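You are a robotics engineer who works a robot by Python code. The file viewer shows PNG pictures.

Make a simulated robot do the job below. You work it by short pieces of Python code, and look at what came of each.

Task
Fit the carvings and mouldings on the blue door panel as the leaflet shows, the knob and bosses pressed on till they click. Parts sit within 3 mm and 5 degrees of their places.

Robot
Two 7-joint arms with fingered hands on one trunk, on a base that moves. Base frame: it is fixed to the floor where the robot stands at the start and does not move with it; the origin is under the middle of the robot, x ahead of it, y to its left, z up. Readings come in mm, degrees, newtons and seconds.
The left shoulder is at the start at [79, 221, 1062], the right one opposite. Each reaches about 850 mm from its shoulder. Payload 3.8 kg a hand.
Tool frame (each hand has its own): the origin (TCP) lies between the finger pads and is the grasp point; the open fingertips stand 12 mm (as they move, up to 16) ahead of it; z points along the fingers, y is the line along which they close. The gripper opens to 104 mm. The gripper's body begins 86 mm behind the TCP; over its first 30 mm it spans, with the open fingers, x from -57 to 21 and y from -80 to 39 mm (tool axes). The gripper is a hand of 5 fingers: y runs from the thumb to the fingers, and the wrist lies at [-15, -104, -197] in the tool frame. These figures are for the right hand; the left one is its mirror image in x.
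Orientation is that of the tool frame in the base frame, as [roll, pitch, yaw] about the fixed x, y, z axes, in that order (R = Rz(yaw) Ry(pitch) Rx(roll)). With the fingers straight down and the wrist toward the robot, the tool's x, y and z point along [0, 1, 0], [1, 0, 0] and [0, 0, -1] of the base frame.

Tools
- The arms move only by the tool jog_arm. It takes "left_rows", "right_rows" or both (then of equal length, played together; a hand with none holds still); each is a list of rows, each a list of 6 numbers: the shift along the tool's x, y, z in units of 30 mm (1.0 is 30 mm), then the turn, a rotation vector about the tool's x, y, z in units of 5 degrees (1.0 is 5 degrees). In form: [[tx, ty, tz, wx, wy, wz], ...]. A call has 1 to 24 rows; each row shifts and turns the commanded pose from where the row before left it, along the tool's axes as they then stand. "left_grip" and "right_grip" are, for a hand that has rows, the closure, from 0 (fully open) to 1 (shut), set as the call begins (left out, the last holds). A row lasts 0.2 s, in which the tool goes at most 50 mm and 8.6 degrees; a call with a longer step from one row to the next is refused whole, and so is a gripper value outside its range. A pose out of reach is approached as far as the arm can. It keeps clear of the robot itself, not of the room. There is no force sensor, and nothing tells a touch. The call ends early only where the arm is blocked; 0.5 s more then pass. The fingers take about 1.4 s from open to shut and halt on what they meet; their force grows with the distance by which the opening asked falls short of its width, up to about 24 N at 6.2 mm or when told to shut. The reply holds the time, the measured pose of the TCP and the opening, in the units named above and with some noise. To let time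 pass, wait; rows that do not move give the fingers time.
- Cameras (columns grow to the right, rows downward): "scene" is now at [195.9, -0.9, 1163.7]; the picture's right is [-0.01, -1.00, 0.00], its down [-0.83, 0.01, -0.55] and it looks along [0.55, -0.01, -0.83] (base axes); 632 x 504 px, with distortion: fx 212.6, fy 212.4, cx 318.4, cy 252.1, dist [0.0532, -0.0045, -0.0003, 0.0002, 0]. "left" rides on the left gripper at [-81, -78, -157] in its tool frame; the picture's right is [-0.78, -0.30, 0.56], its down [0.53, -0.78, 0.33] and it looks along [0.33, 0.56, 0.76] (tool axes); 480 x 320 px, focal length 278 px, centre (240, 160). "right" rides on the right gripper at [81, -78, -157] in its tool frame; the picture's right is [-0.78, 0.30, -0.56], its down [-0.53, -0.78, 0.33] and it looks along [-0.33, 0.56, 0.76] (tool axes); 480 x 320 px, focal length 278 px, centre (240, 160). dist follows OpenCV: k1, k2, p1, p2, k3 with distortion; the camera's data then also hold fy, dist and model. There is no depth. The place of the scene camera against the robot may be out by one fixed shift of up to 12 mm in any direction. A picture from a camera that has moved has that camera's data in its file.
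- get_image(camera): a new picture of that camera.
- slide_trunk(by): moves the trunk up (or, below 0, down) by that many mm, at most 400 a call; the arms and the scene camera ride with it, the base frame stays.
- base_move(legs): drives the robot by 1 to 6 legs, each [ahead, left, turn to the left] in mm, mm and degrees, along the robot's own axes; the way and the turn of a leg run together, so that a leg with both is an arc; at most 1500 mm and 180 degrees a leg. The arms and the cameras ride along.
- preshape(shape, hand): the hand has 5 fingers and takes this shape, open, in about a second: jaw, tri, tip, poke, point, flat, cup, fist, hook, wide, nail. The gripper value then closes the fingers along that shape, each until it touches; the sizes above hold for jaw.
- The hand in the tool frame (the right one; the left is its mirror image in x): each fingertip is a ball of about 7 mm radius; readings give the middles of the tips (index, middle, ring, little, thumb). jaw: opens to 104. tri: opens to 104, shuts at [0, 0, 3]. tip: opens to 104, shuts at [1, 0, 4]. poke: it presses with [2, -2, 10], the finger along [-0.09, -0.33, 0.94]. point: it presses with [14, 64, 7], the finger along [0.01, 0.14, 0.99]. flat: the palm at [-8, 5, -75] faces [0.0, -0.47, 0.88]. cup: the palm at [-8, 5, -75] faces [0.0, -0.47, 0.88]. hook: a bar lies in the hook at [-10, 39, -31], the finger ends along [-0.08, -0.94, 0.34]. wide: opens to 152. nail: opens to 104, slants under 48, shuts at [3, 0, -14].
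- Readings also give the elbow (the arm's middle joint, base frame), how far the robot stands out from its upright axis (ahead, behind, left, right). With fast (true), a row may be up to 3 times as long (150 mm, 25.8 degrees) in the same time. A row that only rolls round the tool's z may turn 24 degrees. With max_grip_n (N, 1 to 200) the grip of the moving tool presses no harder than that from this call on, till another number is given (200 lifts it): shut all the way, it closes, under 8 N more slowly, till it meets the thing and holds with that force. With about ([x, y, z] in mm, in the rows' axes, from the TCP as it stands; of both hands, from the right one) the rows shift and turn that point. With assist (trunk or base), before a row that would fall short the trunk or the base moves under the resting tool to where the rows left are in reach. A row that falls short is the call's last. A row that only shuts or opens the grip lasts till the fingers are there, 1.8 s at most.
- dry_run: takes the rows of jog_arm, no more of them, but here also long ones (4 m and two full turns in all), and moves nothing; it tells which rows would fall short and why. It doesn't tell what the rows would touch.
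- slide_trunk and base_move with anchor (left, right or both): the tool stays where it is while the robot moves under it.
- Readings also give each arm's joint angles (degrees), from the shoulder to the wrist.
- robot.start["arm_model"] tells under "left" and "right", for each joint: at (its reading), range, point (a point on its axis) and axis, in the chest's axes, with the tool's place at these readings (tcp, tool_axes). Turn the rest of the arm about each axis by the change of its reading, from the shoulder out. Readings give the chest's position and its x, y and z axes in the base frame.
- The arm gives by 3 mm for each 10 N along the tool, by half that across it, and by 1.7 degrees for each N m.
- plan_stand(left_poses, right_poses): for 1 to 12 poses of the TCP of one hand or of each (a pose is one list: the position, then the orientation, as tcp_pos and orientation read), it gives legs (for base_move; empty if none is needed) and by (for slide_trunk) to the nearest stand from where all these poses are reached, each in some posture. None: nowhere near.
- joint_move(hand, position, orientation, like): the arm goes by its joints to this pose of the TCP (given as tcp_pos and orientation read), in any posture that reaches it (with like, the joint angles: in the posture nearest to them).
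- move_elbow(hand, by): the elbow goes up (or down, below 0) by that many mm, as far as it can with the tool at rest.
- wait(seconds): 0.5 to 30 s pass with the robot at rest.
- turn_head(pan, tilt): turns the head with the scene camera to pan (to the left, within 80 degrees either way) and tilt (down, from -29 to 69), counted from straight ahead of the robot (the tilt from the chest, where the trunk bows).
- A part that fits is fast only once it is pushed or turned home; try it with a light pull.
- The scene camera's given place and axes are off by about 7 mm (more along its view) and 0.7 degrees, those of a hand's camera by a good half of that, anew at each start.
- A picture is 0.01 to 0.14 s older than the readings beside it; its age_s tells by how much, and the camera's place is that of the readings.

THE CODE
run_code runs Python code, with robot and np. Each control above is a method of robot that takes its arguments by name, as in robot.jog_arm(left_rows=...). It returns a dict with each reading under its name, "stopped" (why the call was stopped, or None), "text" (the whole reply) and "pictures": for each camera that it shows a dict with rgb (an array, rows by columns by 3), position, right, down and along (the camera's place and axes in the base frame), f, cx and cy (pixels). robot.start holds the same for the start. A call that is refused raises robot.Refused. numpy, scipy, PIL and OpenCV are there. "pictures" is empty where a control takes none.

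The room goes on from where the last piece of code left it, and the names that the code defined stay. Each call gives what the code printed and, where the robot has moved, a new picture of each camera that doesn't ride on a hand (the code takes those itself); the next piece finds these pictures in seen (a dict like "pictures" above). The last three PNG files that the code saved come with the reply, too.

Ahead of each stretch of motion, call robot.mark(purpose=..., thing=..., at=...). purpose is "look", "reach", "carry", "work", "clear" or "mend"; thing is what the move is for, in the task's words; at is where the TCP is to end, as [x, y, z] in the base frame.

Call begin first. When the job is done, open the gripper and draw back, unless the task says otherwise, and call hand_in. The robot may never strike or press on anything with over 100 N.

Request:
begin()

```text
The code runs in /workdir/runs/start0.
t: 0.0
left_tcp_pos: [515.2, 163.5, 1123.2]
left_orientation: [-180.0, 0.1, 89.9]
left_opening: 103.6
left_shape: jaw
left_fingertips: [[-5.2, 57.5, 3.1], [10.9, 58.2, 4.2], [28.0, 59.8, -0.1], [42.7, 56.5, -19.2], [0.0, -58.8, 3.2]]
left_joint angles: [105.1, 39.6, -44.5, 105.5, 67.1, -115.2, 49.7]
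left_elbow: [316.6, 390.4, 1088.6]
right_tcp_pos: [532.6, -271.2, 1099.7]
right_orientation: [-179.9, 0.1, 90.0]
right_opening: 103.7
right_shape: jaw
right_fingertips: [[6.0, 58.1, 3.0], [-11.1, 58.5, 4.9], [-28.1, 58.9, 0.7], [-43.7, 56.7, -18.9], [-0.1, -59.4, 2.4]]
right_joint angles: [0.5, 126.1, 36.6, 105.0, 107.9, -66.5, 36.8]
right_elbow: [147.6, -447.8, 1238.9]
trunk travel left (down, up): [-150.0, 306.0]
robot x, y, heading: [3.5, 0.2, -0.3]
stands out: [609.0, 316.0, 471.0, 526.0]
chest position: [40.4, 0.4, 1071.5]
chest axes: [[0.97, 0.0, -0.243], [0.0, 1.0, 0.0], [0.243, 0.0, 0.97]]
head pan, tilt: [-0.5, 42.5]
at 0 s; pictures: scene
```

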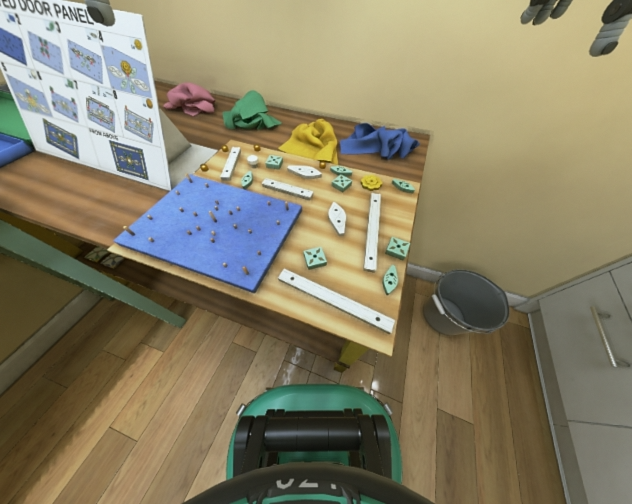

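```python
import json, os
from PIL import Image
print(os.getcwd())
for k,v in robot.start.items():
    if k!='pictures' and k!='text': print(k, v)
print(robot.start['text'])
p=robot.start['pictures']['scene']
print({k:v for k,v in p.items() if k!='rgb'})
def save(p,name,s=1,crop=None):
    im=Image.fromarray(p['rgb'])
    if crop: im=im.crop(crop)
    if s!=1: im=im.resize((int(im.width*s),int(im.height*s)),Image.LANCZOS)
    im.save(name)
save(p,'s0.png',3,(0,0,440,370))
for c in ['left','right']:
    r=robot.get_image(camera=c)
    q=r['pictures'][c]
    print({k:v for k,v in q.items() if k!='rgb'})
    save(q,c+'0.png',2)
```

```text
/workdir/runs/start0
stopped None
t 0.0
left_tcp_pos [515.2, 163.5, 1123.2]
left_orientation [-180.0, 0.1, 89.9]
left_opening 103.6
left_shape jaw
left_fingertips [[-5.2, 57.5, 3.1], [10.9, 58.2, 4.2], [28.0, 59.8, -0.1], [42.7, 56.5, -19.2], [0.0, -58.8, 3.2]]
left_joint angles [105.1, 39.6, -44.5, 105.5, 67.1, -115.2, 49.7]
left_elbow [316.6, 390.4, 1088.6]
right_tcp_pos [532.6, -271.2, 1099.7]
right_orientation [-179.9, 0.1, 90.0]
right_opening 103.7
right_shape jaw
right_fingertips [[6.0, 58.1, 3.0], [-11.1, 58.5, 4.9], [-28.1, 58.9, 0.7], [-43.7, 56.7, -18.9], [-0.1, -59.4, 2.4]]
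right_joint angles [0.5, 126.1, 36.6, 105.0, 107.9, -66.5, 36.8]
right_elbow [147.6, -447.8, 1238.9]
trunk travel left (down, up) [-150.0, 306.0]
robot x, y, heading [3.5, 0.2, -0.3]
stands out [609.0, 316.0, 471.0, 526.0]
chest position [40.4, 0.4, 1071.5]
chest axes [[0.97, 0.0, -0.243], [0.0, 1.0, 0.0], [0.243, 0.0, 0.97]]
head pan, tilt [-0.5, 42.5]
arm_model {'left': {'at': [105.09, 39.62, -44.46, 105.53, 67.14, -115.17, 49.71], 'range': [[-66.0, 170.0], [-23.0, 147.0], [-147.0, 147.0], [2.0, 144.0], [-164.0, 164.0], [-115.0, 115.0], [-172.0, 172.0]], 'point': [[39.6, 152.1, 0.2], [39.6, 221.1, 0.2], [104.8, 277.0, 17.8], [264.0, 391.4, 82.7], [291.1, 332.8, 170.6], [299.3, 178.8, 331.7], [342.1, 178.8, 297.1]], 'axis': [[0.0, -1.0, 0.0], [-0.2607, 0.0, 0.9654], [-0.7437, -0.6376, -0.2008], [0.622, -0.5499, -0.5575], [-0.037, 0.6905, -0.7224], [-0.4792, -0.6466, -0.5936], [-0.778, -0.0002, 0.6283]], 'slides': [False, False, False, False, False, False, False], 'tcp': [448.6, 163.8, 165.8], 'tool_axes': [[-0.0002, 1.0, 0.0002], [0.97, 0.0001, 0.2432], [0.2432, 0.0002, -0.97]]}, 'right': {'at': [0.55, 126.11, 36.64, 105.02, 107.86, -66.48, 36.8], 'range': [[-66.0, 170.0], [-23.0, 147.0], [-147.0, 147.0], [2.0, 144.0], [-164.0, 164.0], [-115.0, 115.0], [-172.0, 172.0]], 'point': [[39.6, -152.1, 0.2], [39.6, -221.1, 0.2], [39.1, -291.8, 51.8], [61.5, -446.6, 186.8], [148.5, -409.3, 241.0], [320.6, -286.8, 312.5], [363.4, -286.8, 277.9]], 'axis': [[0.0, -1.0, 0.0], [-1.0, 0.0, -0.0098], [-0.0058, -0.8078, 0.5894], [-0.6032, 0.4729, 0.6423], [0.7718, 0.5491, 0.3205], [0.3764, -0.8009, 0.4658], [0.7779, 0.0001, -0.6284]], 'slides': [False, False, False, False, False, False, False], 'tcp': [469.9, -271.8, 146.6], 'tool_axes': [[0.0001, 1.0, 0.0003], [0.97, -0.0002, 0.243], [0.243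, 0.0003, -0.97]]}}
t: 0.0
left_tcp_pos: [515.2, 163.5, 1123.2]
left_orientation: [-180.0, 0.1, 89.9]
left_opening: 103.6
left_shape: jaw
left_fingertips: [[-5.2, 57.5, 3.1], [10.9, 58.2, 4.2], [28.0, 59.8, -0.1], [42.7, 56.5, -19.2], [0.0, -58.8, 3.2]]
left_joint angles: [105.1, 39.6, -44.5, 105.5, 67.1, -115.2, 49.7]
left_elbow: [316.6, 390.4, 1088.6]
right_tcp_pos: [532.6, -271.2, 1099.7]
right_orientation: [-179.9, 0.1, 90.0]
right_opening: 103.7
right_shape: jaw
right_fingertips: [[6.0, 58.1, 3.0], [-11.1, 58.5, 4.9], [-28.1, 58.9, 0.7], [-43.7, 56.7, -18.9], [-0.1, -59.4, 2.4]]
right_joint angles: [0.5, 126.1, 36.6, 105.0, 107.9, -66.5, 36.8]
right_elbow: [147.6, -447.8, 1238.9]
trunk travel left (down, up): [-150.0, 306.0]
robot x, y, heading: [3.5, 0.2, -0.3]
stands out: [609.0, 316.0, 471.0, 526.0]
chest position: [40.4, 0.4, 1071.5]
chest axes: [[0.97, 0.0, -0.243], [0.0, 1.0, 0.0], [0.243, 0.0, 0.97]]
head pan, tilt: [-0.5, 42.5]
{'position': array([ 1.9590e+02, -9.0000e-01,  1.1637e+03]), 'right': array([-0.0084, -1.    ,  0.0021]), 'down': array([-0.8341,  0.0059, -0.5516]), 'along': array([ 0.5515, -0.0064, -0.8341]), 'f': 212.6, 'cx': 318.4, 'cy': 252.1, 'fy': 212.4, 'dist': array([ 0.0532, -0.0045, -0.0003,  0.0002,  0.    ]), 'model': 'radial', 'age_s': 0.024}
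{'position': array([ 438.1,   81.9, 1279. ]), 'right': array([-0.2946, -0.776 , -0.5576]), 'down': array([-0.7774,  0.534 , -0.3323]), 'along': array([ 0.5556,  0.3357, -0.7606]), 'f': 277.8, 'cx': 240.0, 'cy': 160.0, 'age_s': 0.037}
{'position': array([ 455.4, -189.1, 1255.5]), 'right': array([ 0.2963, -0.7768,  0.5557]), 'down': array([-0.7769, -0.5344, -0.3329]), 'along': array([ 0.5555, -0.3331, -0.7619]), 'f': 277.8, 'cx': 240.0, 'cy': 160.0, 'age_s': 0.034}
at 0 s; pictures: s0.png, left0.png, right0.png
```

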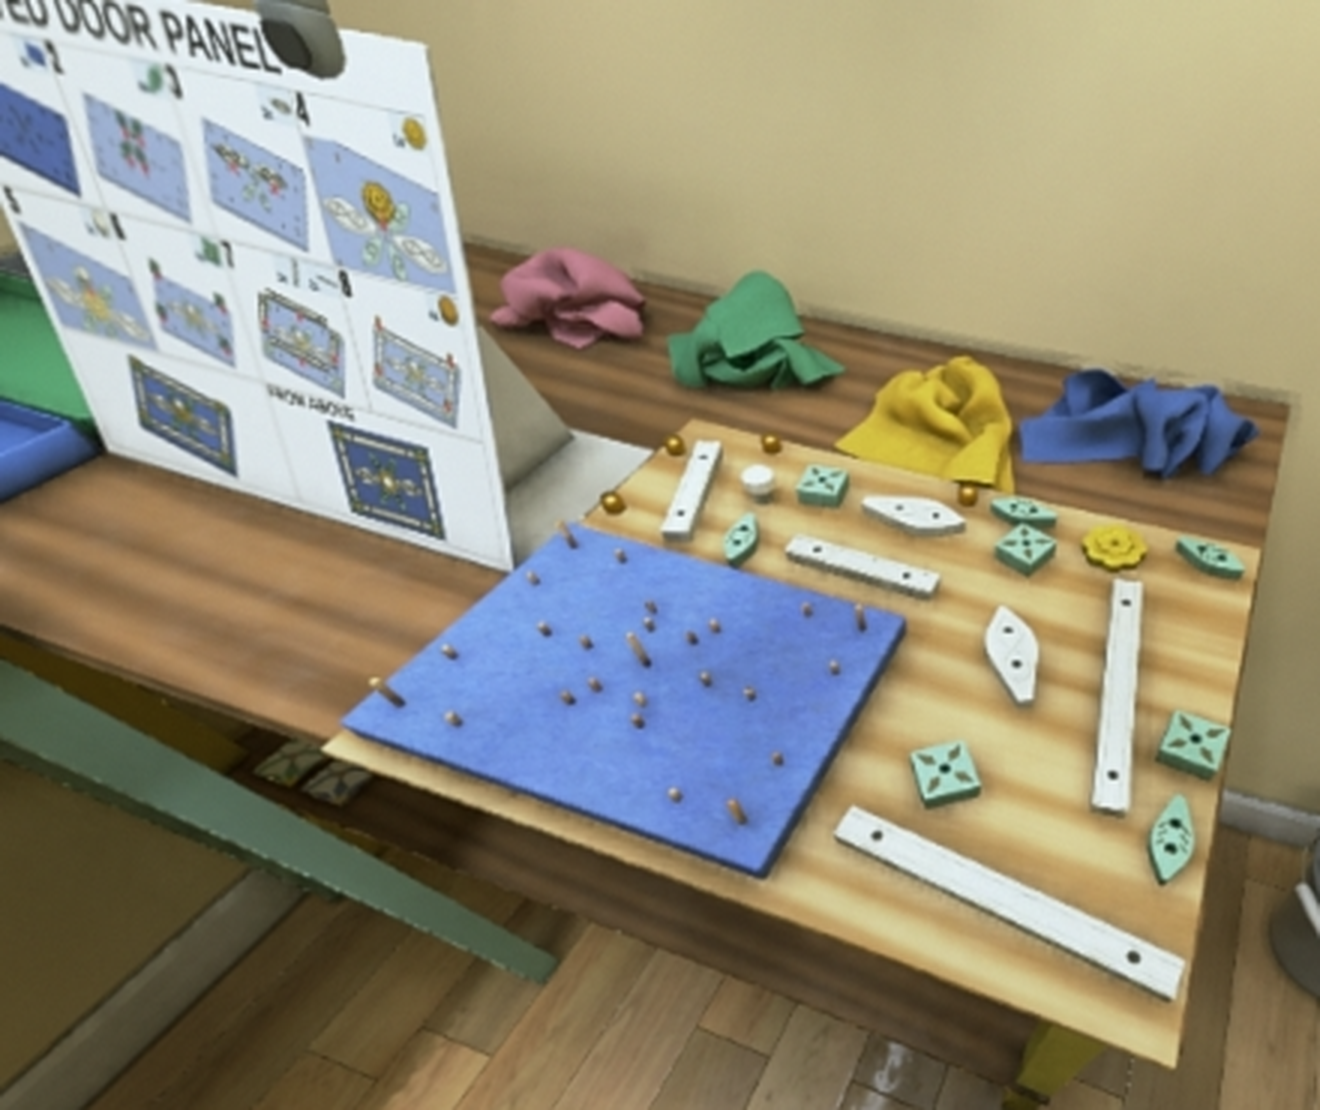

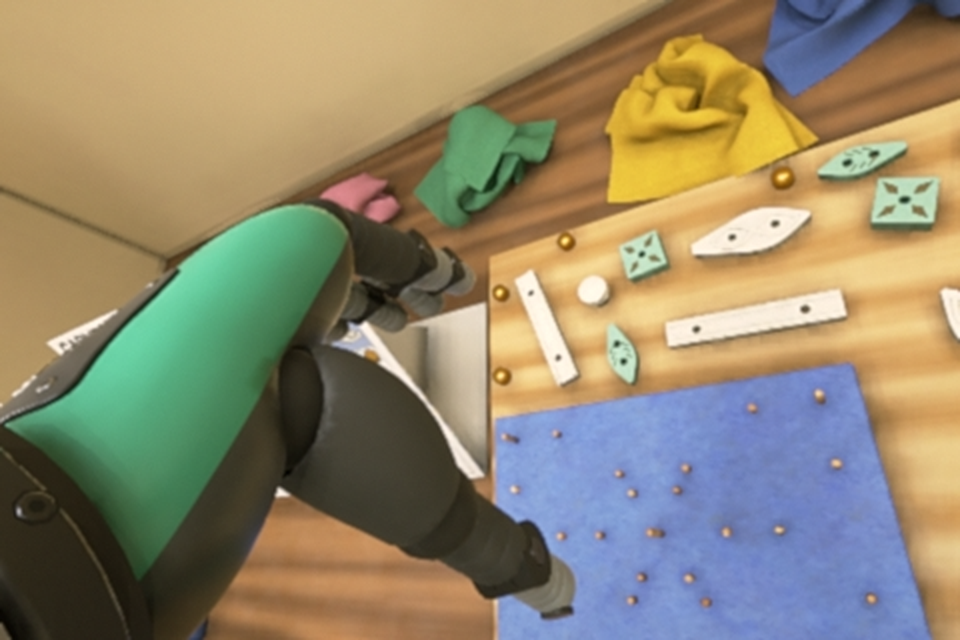

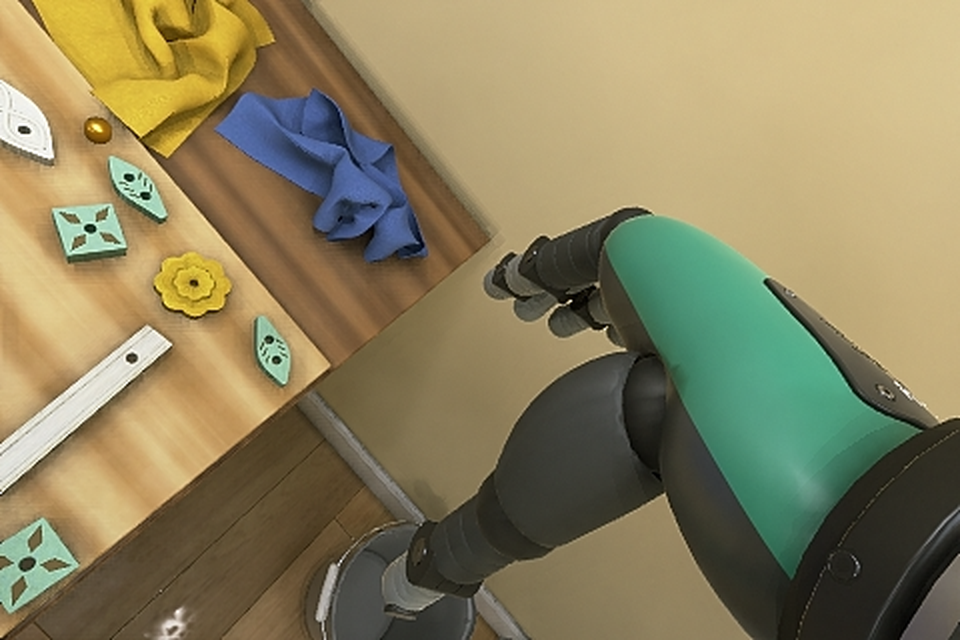

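```python
import cv2
from scipy.spatial.transform import Rotation as Rot
P0={'scene':robot.start['pictures']['scene']}
for c in ['left','right']:
    P0[c]=robot.get_image(camera=c)['pictures'][c]
def Kof(p):
    return np.array([[p['f'],0,p['cx']],[0,p.get('fy',p['f']),p['cy']],[0,0,1.]]), np.array(p.get('dist',np.zeros(5)),float)
def Rof(p):
    M=np.array([p['right'],p['down'],p['along']],float).T
    u,s,vt=np.linalg.svd(M); return u@vt
def ray(p,uv):
    K,d=Kof(p)
    x=cv2.undistortPoints(np.array(uv,float).reshape(-1,1,2),K,d).reshape(-1,2)
    v=np.c_[x,np.ones(len(x))]@Rof(p).T
    return v/np.linalg.norm(v,axis=1,keepdims=True)
def onz(p,uv,z):
    v=ray(p,uv); o=np.array(p['position'])
    r=o+v*((z-o[2])/v[:,2])[:,None]
    return r if np.ndim(uv)>1 else r[0]
def proj(p,X):
    K,d=Kof(p); X=np.array(X,float)
    Xc=(X.reshape(-1,3)-p['position'])@Rof(p)
    r=cv2.projectPoints(Xc,np.zeros(3),np.zeros(3),K,d)[0].reshape(-1,2)
    return r if X.ndim>1 else r[0]
def tri(obs):
    A=np.zeros((3,3));b=np.zeros(3)
    for p,uv in obs:
        v=ray(p,uv)[0];M=np.eye(3)-np.outer(v,v);A+=M;b+=M@p['position']
    X=np.linalg.solve(A,b)
    return X,[np.round(proj(p,X)-uv,1) for p,uv in obs]
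np.set_printoptions(precision=1,suppress=True,linewidth=160)
print(tri([(P0['scene'],(967/3,493/3)),(P0['left'],(782/2,177/2)),(P0['right'],(97/2,129/2))]))
print(tri([(P0['scene'],(1025/3,546/3)),(P0['left'],(905/2,199/2)),(P0['right'],(91/2,229/2))]))
print(tri([(P0['scene'],(905/3,619/3)),(P0['left'],(853/2,364/2))]))
print(tri([(P0['scene'],(1194/3,738/3)),(P0['right'],(27/2,565/2))]))
print(tri([(P0['scene'],(690/3,420/3)),(P0['left'],(490/2,256/2))]))
print(tri([(P0['scene'],(1258/3,548/3)),(P0['right'],(331/2,367/2))]))
robot.mark(purpose='look',thing='leaflet',at=robot.start['left_tcp_pos'])
r=robot.turn_head(pan=40,tilt=22)
print(r['text'])
q=robot.get_image(camera='scene')['pictures']['scene']; P1=q
save(q,'s1.png',2)
```

```text
(array([724.3, -21.2, 806.3]), [array([ 1.6, -0.9]), array([-2.2,  2.3]), array([-0. ,  0.4])])
(array([646.8, -69.2, 810.5]), [array([ 1.8, -1.3]), array([-3.6,  3. ]), array([0.1, 1.2])])
(array([555.1,  29.3, 814.3]), [array([ 2. , -0.7]), array([-2.5,  2.5])])
(array([ 446.3, -167.2,  805.3]), [array([0.3, 0.2]), array([-0.2, -0.5])])
(array([858.9, 259.7, 794.7]), [array([ 2.1, -0.4]), array([-1.6,  2.1])])
(array([ 659.5, -272.3,  790.3]), [array([0.4, 0.2]), array([-0.3, -0.6])])
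t: 1.5
left_tcp_pos: [515.1, 163.5, 1123.2]
left_orientation: [-180.0, 0.1, 89.9]
left_opening: 103.6
left_shape: jaw
left_fingertips: [[-5.2, 57.5, 3.1], [10.9, 58.2, 4.2], [28.0, 59.8, -0.1], [42.7, 56.5, -19.2], [0.0, -58.8, 3.2]]
left_joint angles: [105.1, 39.6, -44.5, 105.5, 67.1, -115.2, 49.7]
left_elbow: [316.6, 390.4, 1088.6]
right_tcp_pos: [532.6, -271.2, 1099.7]
right_orientation: [-179.9, 0.1, 90.0]
right_opening: 103.7
right_shape: jaw
right_fingertips: [[6.0, 58.1, 3.0], [-11.1, 58.5, 4.9], [-28.1, 58.9, 0.7], [-43.7, 56.7, -18.9], [-0.1, -59.4, 2.4]]
right_joint angles: [0.5, 126.1, 36.6, 105.0, 107.9, -66.5, 36.8]
right_elbow: [147.6, -447.8, 1238.9]
trunk travel left (down, up): [-150.0, 306.0]
robot x, y, heading: [3.5, 0.2, -0.3]
stands out: [608.0, 316.0, 471.0, 526.0]
chest position: [40.4, 0.4, 1071.5]
chest axes: [[0.97, 0.0, -0.243], [0.0, 1.0, 0.0], [0.243, 0.0, 0.97]]
head pan, tilt: [39.9, 22.1]
at 1 s; pictures: scene, s1.png
```

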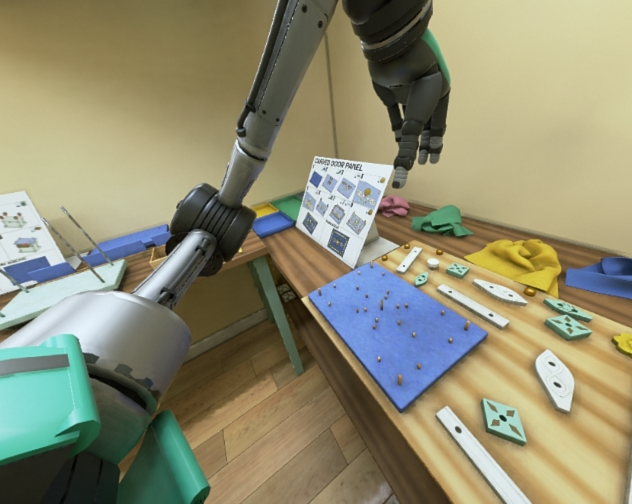

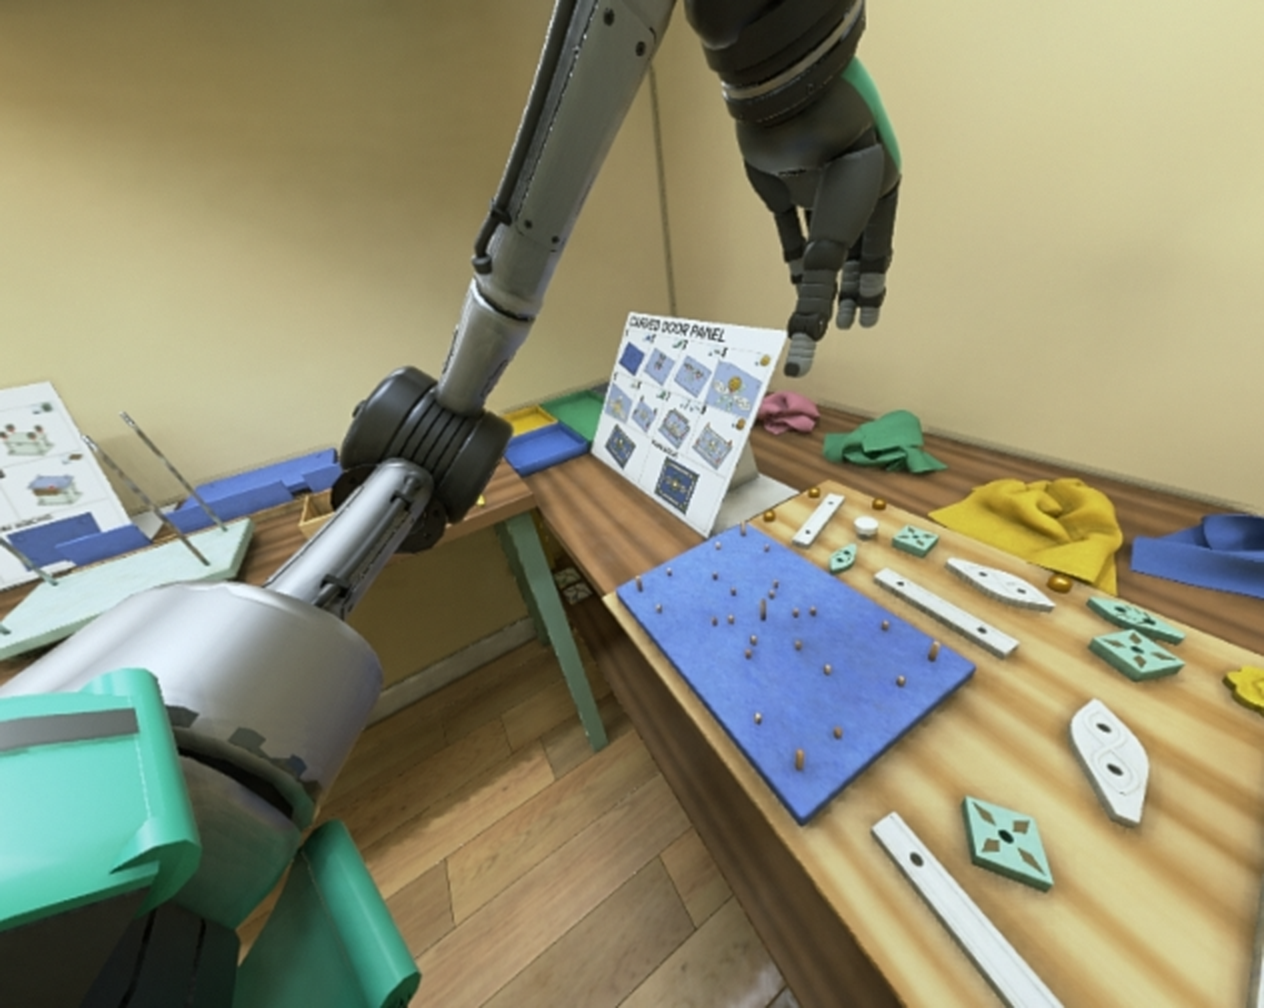

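```python
def ortho(p,O,U,V,w,h,res,interp=cv2.INTER_CUBIC):
    # O origin of the top-left, U right, V down; res mm/px
    us,vs=np.meshgrid(np.arange(int(w/res))*res,np.arange(int(h/res))*res)
    X=np.array(O)+us[...,None]*np.array(U)+vs[...,None]*np.array(V)
    Xc=(X-p['position'])@Rof(p)
    K,d=Kof(p)
    x=Xc[...,0]/Xc[...,2];y=Xc[...,1]/Xc[...,2];r2=x*x+y*y
    k=1+d[0]*r2+d[1]*r2**2+d[4]*r2**3
    xd=x*k+2*d[2]*x*y+d[3]*(r2+2*x*x); yd=y*k+d[2]*(r2+2*y*y)+2*d[3]*x*y
    mx=(K[0,0]*xd+K[0,2]).astype(np.float32); my=(K[1,1]*yd+K[1,2]).astype(np.float32)
    mx[Xc[...,2]<=1]=-100
    return cv2.remap(p['rgb'],mx,my,interp)
def top(p,x0,x1,y0,y1,z,res=0.5):
    return ortho(p,[x1,y1,z],[0,-1,0],[-1,0,0],y1-y0,x1-x0,res)
BR=onz(P0['scene'],(513/3,570/3),793);BL=onz(P0['scene'],(107/3,451/3),793)
print(BR,BL,onz(P1,(708/2,536/2),793),onz(P1,(591/2,453/2),793))
U=(BR-BL)/np.linalg.norm(BR-BL);W=np.linalg.norm(BR-BL)
v=ray(P0['scene'],(428/3,43/3))[0];o=P0['scene']['position']
t=((BR-o)@U)/(v@U);TR=o+t*v;print(TR,W,np.linalg.norm(TR-BR))
V=(BR-TR)/np.linalg.norm(BR-TR);H=np.linalg.norm(BR-TR)
Image.fromarray(ortho(P0['scene'],TR-U*W-V*10,U,V,W,H+20,0.3)).save('leaf0.png')
Image.fromarray(top(P0['scene'],250,950,-350,450,805,0.6)).save('top0.png')
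```

```text
[629.9 363.5 793. ] [779.9 766.4 793. ] [629.2 366.2 793. ] [770.7 761.2 793. ]
[ 778.7  308.1 1056.4] 429.9474123845072 307.4769539390866
at 1 s; pictures: leaf0.png, top0.png
```

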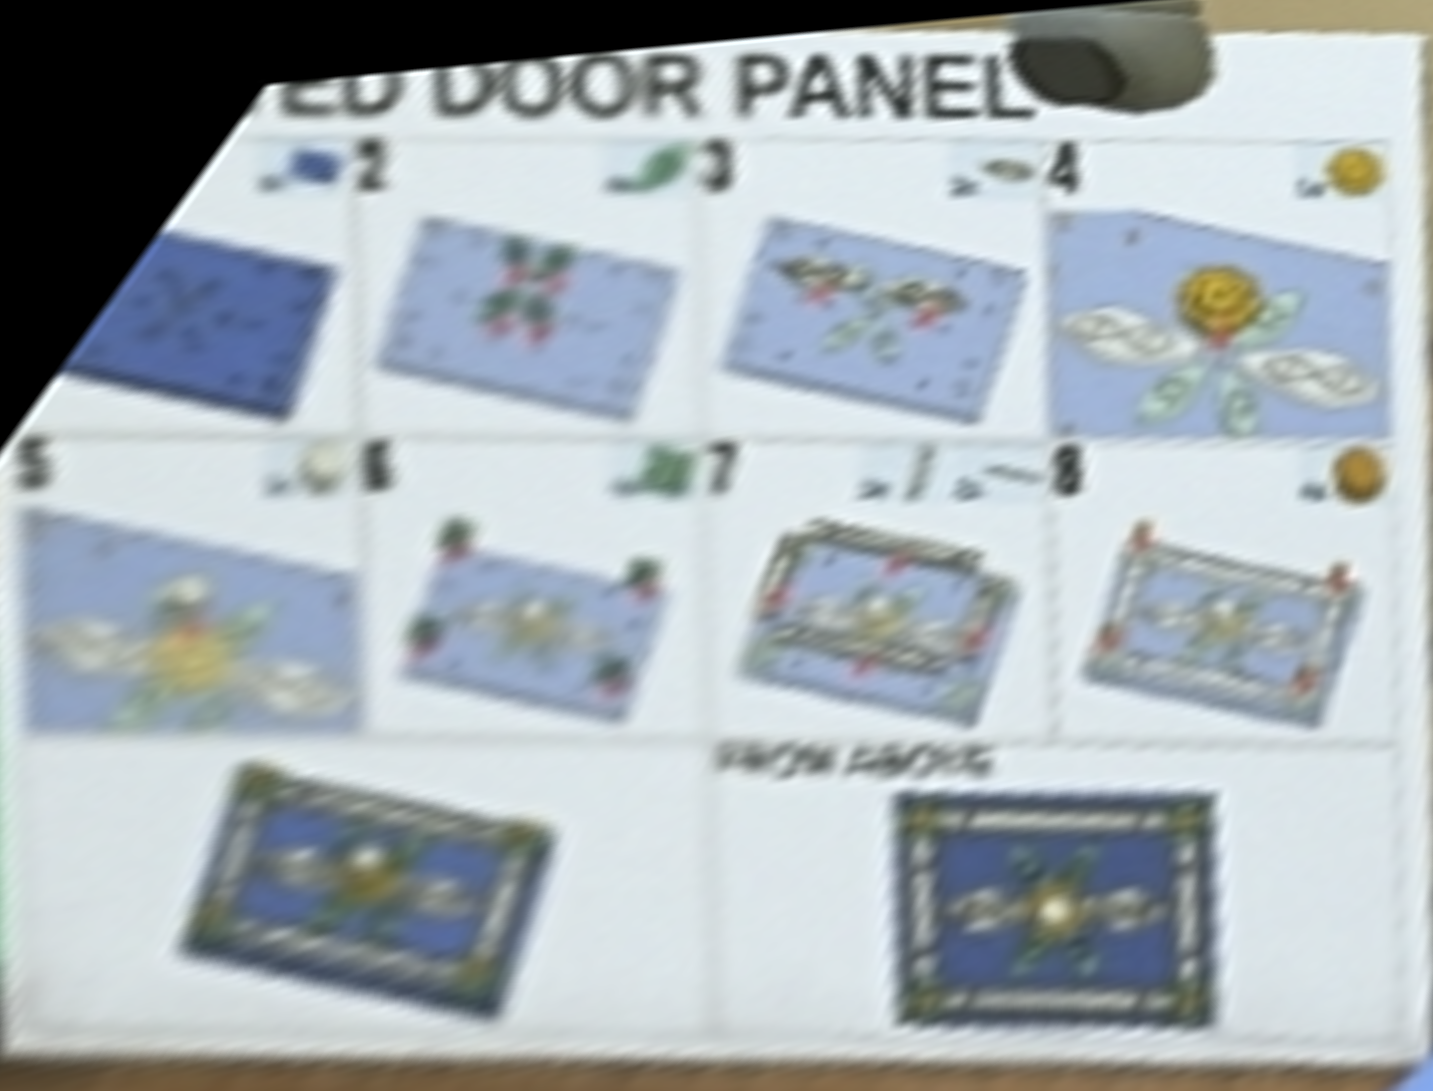

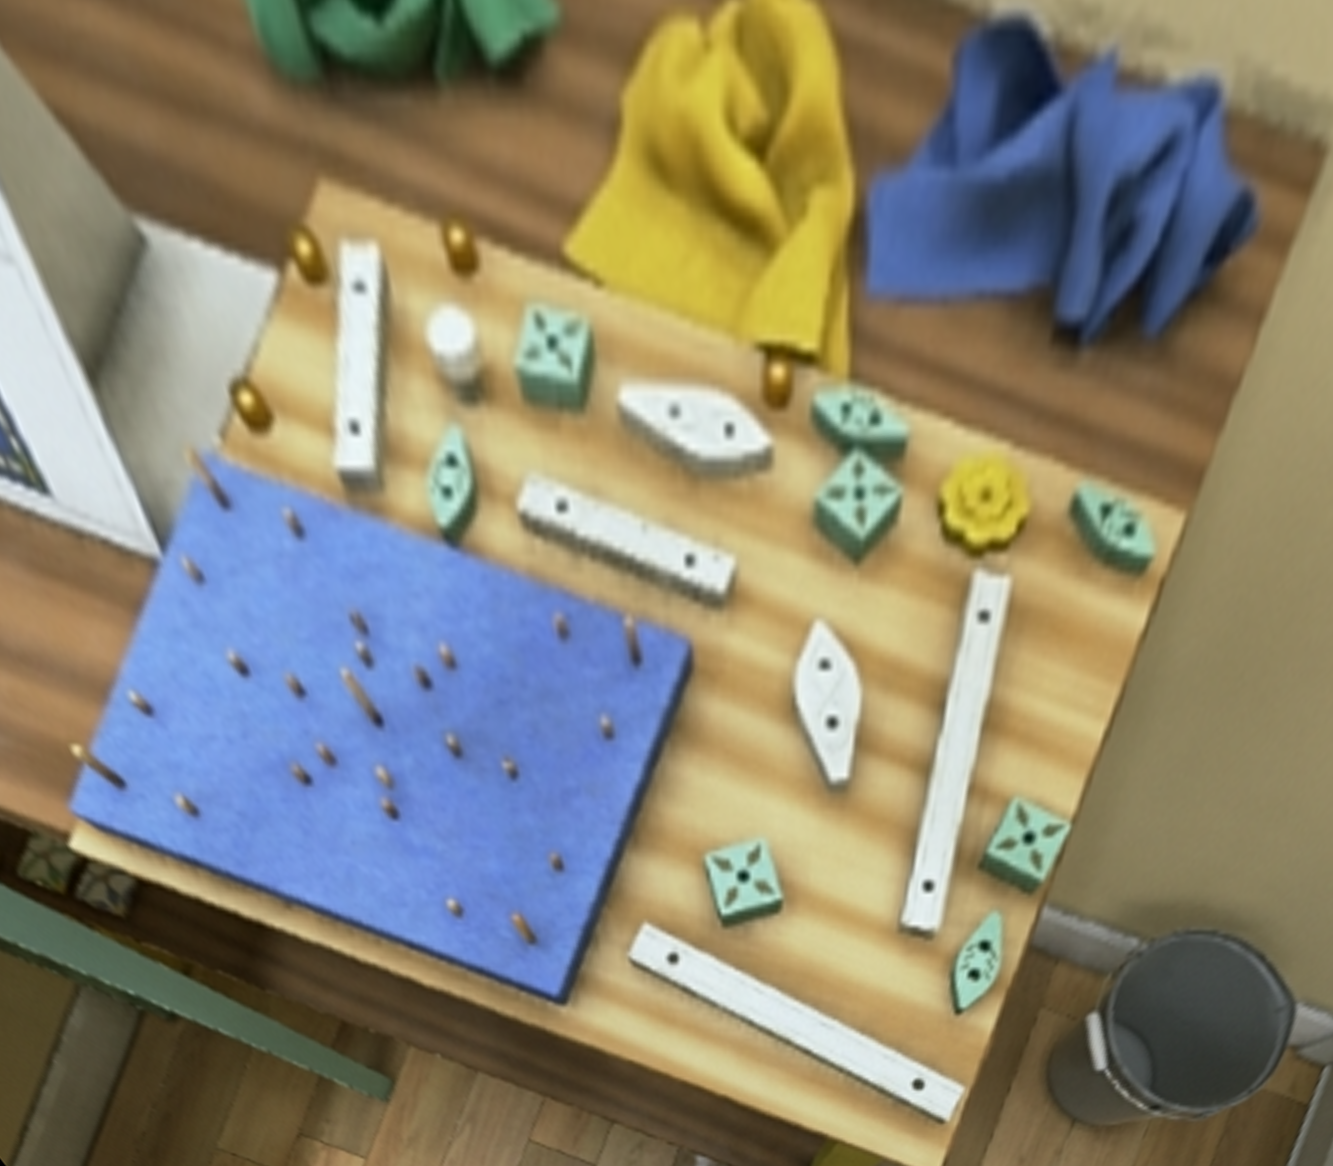

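```python
import time
def stack(cam,n=6):
    qs=[robot.get_image(camera=cam)['pictures'][cam] for i in range(n)]
    q=dict(qs[0]); q['rgbf']=np.mean([x['rgb'].astype(np.float32) for x in qs],0)
    q['rgb']=np.clip(q['rgbf']+.5,0,255).astype(np.uint8)
    for k in ['position','right','down','along']: q[k]=np.mean([x[k] for x in qs],0)
    q['sd']=np.std([x['position'] for x in qs],0)
    return q
t0=time.time()
P0['left']=stack('left');P0['right']=stack('right');P1=stack('scene')
print(time.time()-t0,P0['left']['sd'],P0['right']['sd'])
r=robot.get_image(camera='right');print(r['text'])
Image.fromarray(top(P0['left'],400,900,-150,350,805,0.4)).save('topL.png')
Image.fromarray(top(P0['right'],400,800,-330,70,805,0.33)).save('topR.png')
```

```text
7.120792627334595 [0. 0. 0.] [0. 0. 0.]
taken
at 1 s; pictures: topL.png, topR.png
```

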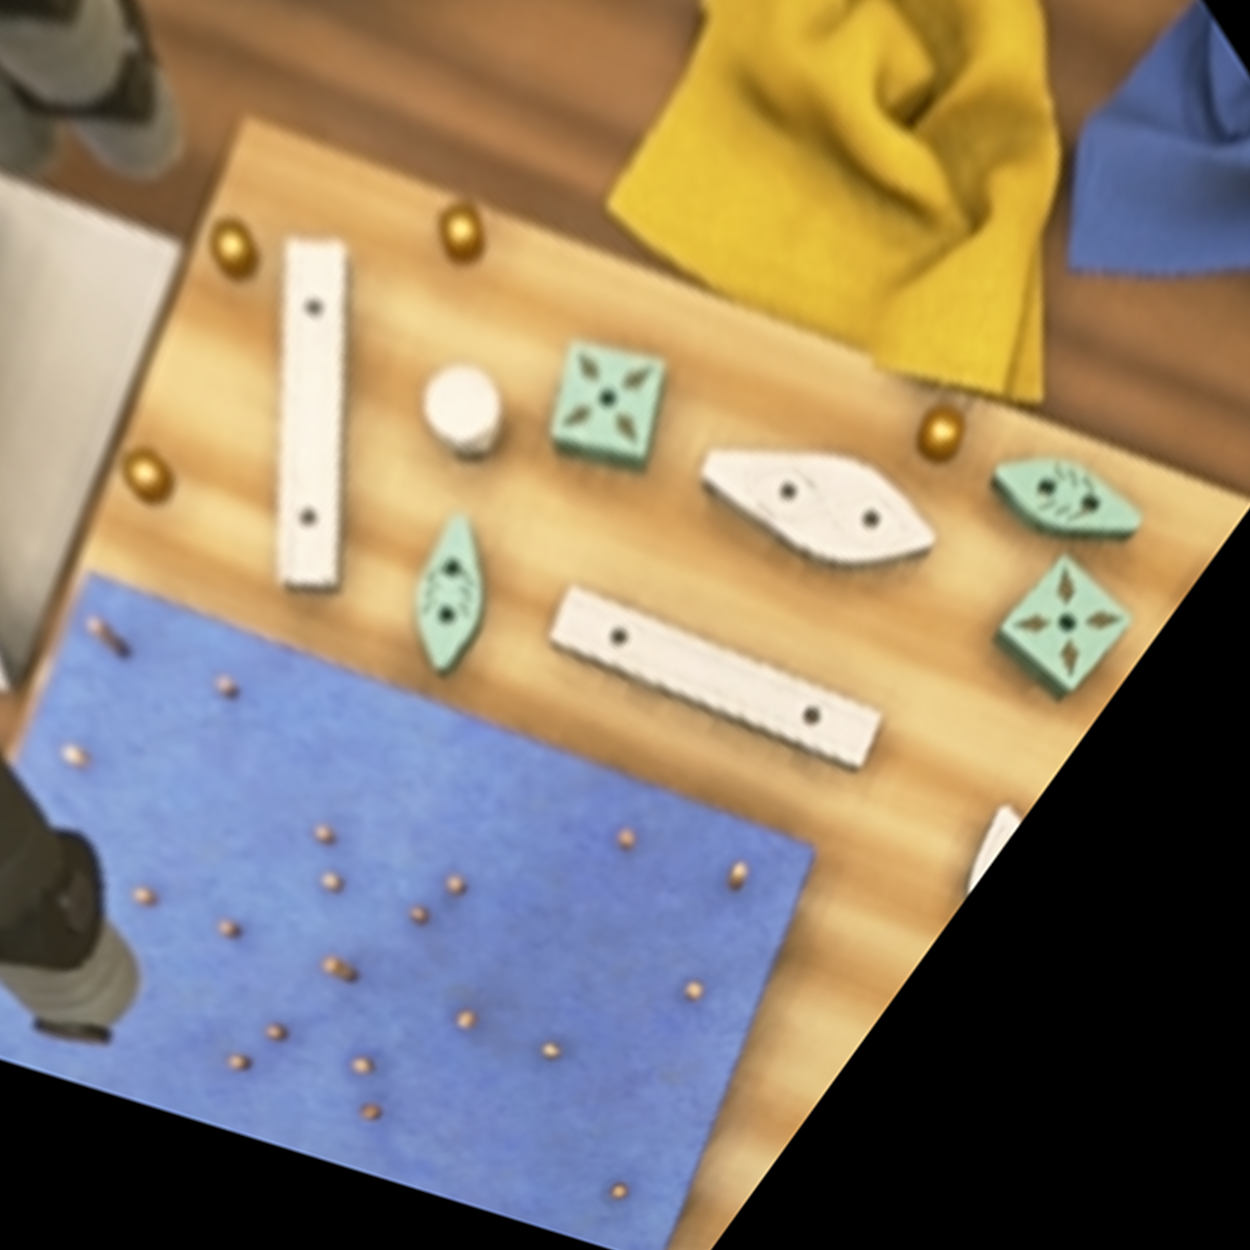

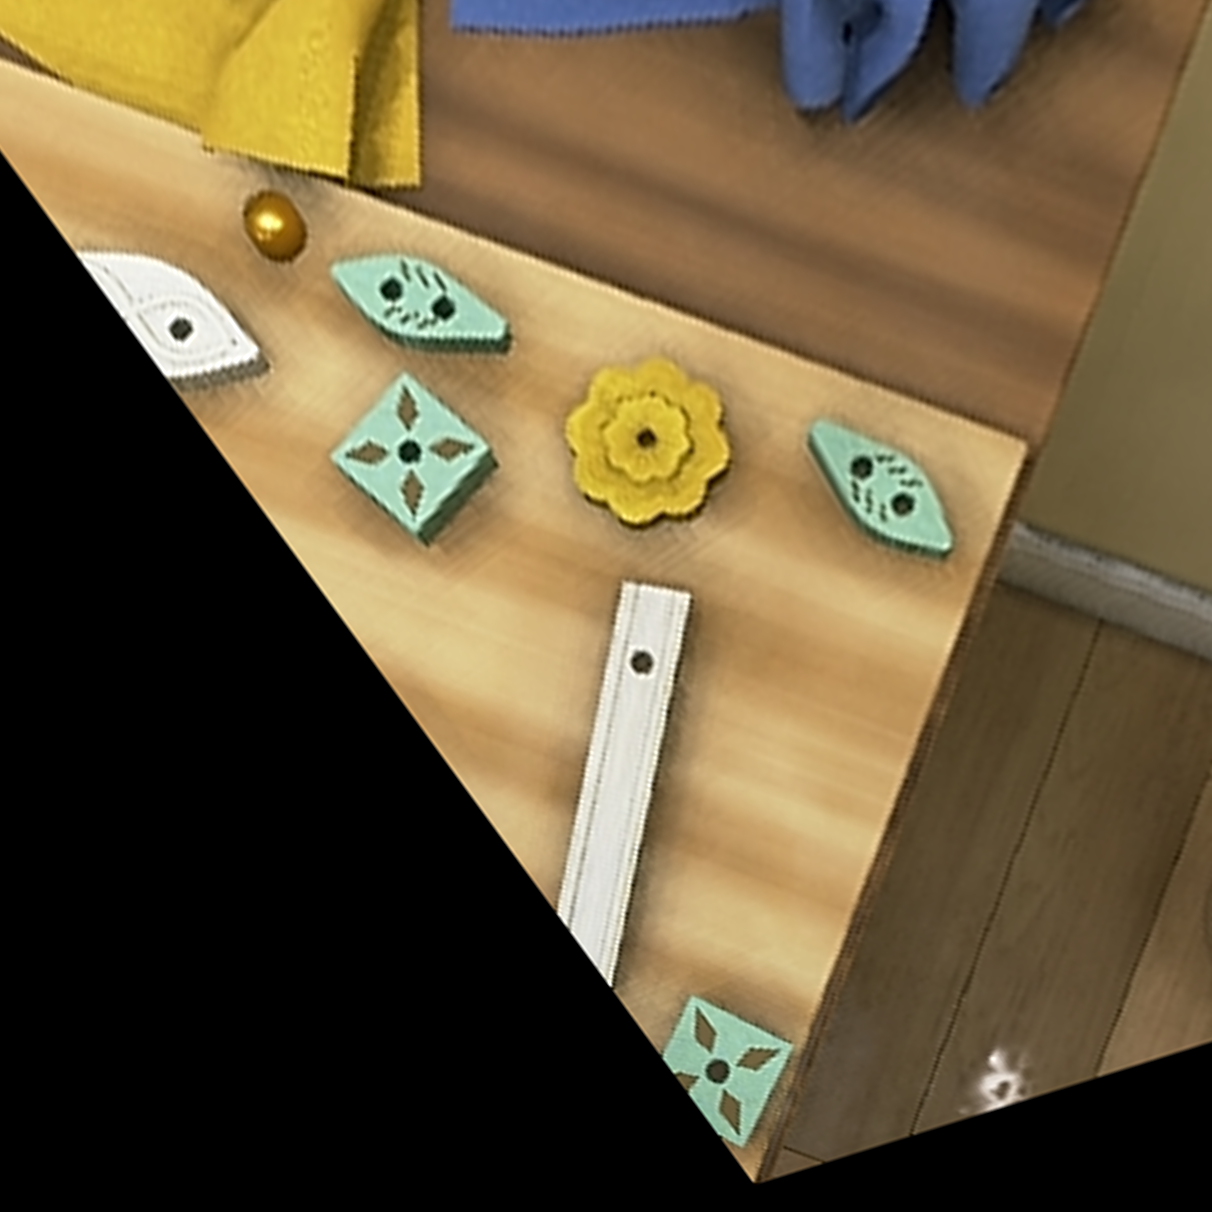

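```python
from scipy.optimize import least_squares
AM=robot.start['arm_model']
def rv(a,ang): return Rot.from_rotvec(np.array(a)/np.linalg.norm(a)*np.radians(ang)).as_matrix()
def _rod(a,t):
    K=np.array([[0,-a[2],a[1]],[a[2],0,-a[0]],[-a[1],a[0],0]]);return np.eye(3)+np.sin(t)*K+(1-np.cos(t))*K@K
AMn={h:{k:np.array(v,float) for k,v in AM[h].items()} for h in AM}
for h in AMn: AMn[h]['axis']/=np.linalg.norm(AMn[h]['axis'],axis=1,keepdims=True)
def fk(h,q):
    m=AMn[h];R=np.eye(3);t=np.zeros(3);pts=[];axs=[]
    for i in range(7):
        p=m['point'][i];pts.append(R@p+t);axs.append(R@m['axis'][i])
        Ri=_rod(m['axis'][i],np.radians(q[i]-m['at'][i]))
        t=R@(p-Ri@p)+t;R=R@Ri
    return R@m['tcp']+t,R@m['tool_axes'].T,np.array(pts),np.array(axs)
def ik(h,p,R,q0,it=80):
    m=AMn[h];q=np.array(q0,float);lo,hi=m['range'].T
    for k in range(it):
        pp,RR,pts,axs=fk(h,q)
        e=np.r_[p-pp,200*Rot.from_matrix(R@RR.T).as_rotvec()]
        if np.linalg.norm(e)<0.1 and k>it//2: break
        J=np.r_[np.cross(axs,pp-pts).T,200*axs.T]
        z=(q-(lo+hi)/2)/((hi-lo)/2)
        w=1/(1+4*z**8*4)
        Jw=J*w
        Ji=(Jw.T)@np.linalg.inv(Jw@J.T+20*np.eye(6))
        dq=Ji@e
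        if k<it//2: dq+=(np.eye(7)-Ji@J)@(-0.15*z**5)
        dq=np.degrees(dq);dq*=min(1,15/ max(1e-9,np.abs(dq).max()))
        q=np.clip(q+dq,lo,hi)
    return q,np.linalg.norm(e),np.minimum(q-lo,hi-q)
HD=-20.3
def Rz(a): return rv([0,0,1],a)
def Rdown(psi): # tool y (thumb->fingers) has heading psi in the base frame
    c,s=np.cos(np.radians(psi)),np.sin(np.radians(psi))
    return np.array([[-s,c,0],[c,s,0],[0,0,-1.]]).T
def t0px(c,r): return np.array([950-0.6*r,450-0.6*c,805])
raw={'L1':((452,460),(447,488)),'L2':((873,415),(846,407)),'L3':((1102,512),(1125,528)),'L4':((985,946),(974,974)),
'S1':((674,411),(729,430)),'S2':((832,722),(824,664)),'ROS':((985,494),),'KNOB':((461,385),),
'C1':((552,342),),'C2':((859,493),),'C3':((743,876),),'C4':((1029,837),),
'MS1':((359,286),(354,427)),'MS2':((562,505),(689,559)),'ML1':((984,615),(928,886)),'ML2':((673,958),(918,1084)),
'B1':((257,415),),'B2':((311,265),),'B3':((462,255),),'B4':((776,388),),
'ctr':((378,722),),'cFL':((226,505),),'cFR':((636,662),),'cNL':((122,786),),'cNR':((532,941),)}
for k,v in raw.items():
    X=np.array([t0px(*a) for a in v]);T=X@Rz(HD)
    s=''
    if len(v)>1:
        d=T[0]-T[1];s='len %.1f dir %.0f'%(np.linalg.norm(d),np.degrees(np.arctan2(d[1],d[0])))
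    print(k,X.mean(0)[:2],T.mean(0)[:2],s)
for n,X in dict(BR=BR,BL=BL,TR=TR).items(): print(n,X@Rz(HD))
print(onz(P0['scene'],[(392,356),(108,250),(420,182),(432,132),(0,207)],792)@Rz(HD))
print(onz(P0['scene'],[(315,385),(400,430),(235,430),(265,388)],250))
```

```text
L1 [665.6 180.3] [561.7 400. ] len 17.1 dir 10
L2 [703.4 -65.7] [682.5 182.4] len 16.9 dir -86
L3 [ 638.  -218.1] [674.   16.8] len 16.8 dir 75
L4 [ 374.  -137.7] [398.5   0.6] len 18.0 dir -1
S1 [697.7  29.1] [644.3 269.3] len 34.9 dir 91
S2 [534.2 -46.8] [517.3 141.4] len 35.1 dir -152
ROS [ 653.6 -141. ] [661.9  94.5] 
KNOB [719.  173.4] [614.2 412.1] 
C1 [744.8 118.8] [657.3 369.8] 
C2 [654.2 -65.4] [636.3 165.6] 
C3 [424.4   4.2] [396.6 151.2] 
C4 [ 447.8 -167.4] [478.1  -1.6] 
MS1 [736.1 236.1] [608.5 476.8] len 84.7 dir 18
MS2 [630.8  74.7] [565.7 288.9] len 82.8 dir 87
ML1 [ 499.7 -123.6] [511.5  57.4] len 166.0 dir 9
ML2 [337.4 -27.3] [325.9  91.5] len 165.3 dir 83
B1 [701.  295.8] [554.8 520.6] 
B2 [791.  263.4] [650.5 521.5] 
B3 [797.  172.8] [687.5 438.6] 
B4 [717.2 -15.6] [678.1 234.2] 
ctr [516.8 223.2] [407.3 388.6] 
cFL [647.  314.4] [497.7 519.3] 
cFR [552.8  68.4] [494.7 255.9] 
cNL [478.4 376.8] [318.  519.4] 
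cNR [385.4 130.8] [316.1 256.4] 
BR [464.7 559.4 793. ]
BL [465.5 989.4 793. ]
TR [ 623.4  559.1 1056.4]
[[271.2 -24.6 792. ]
 [275.8 550.2 792. ]
 [714.2 -26.3 792. ]
 [973.6 -35.9 792. ]
 [288.4 851.1 792. ]]
[[ 226.6    9.2  250. ]
 [ 107.  -266.1  250. ]
 [ 111.6  267.6  250. ]
 [ 220.4  187.3  250. ]]
at 1 s; pictures: none, as the robot has not moved
```

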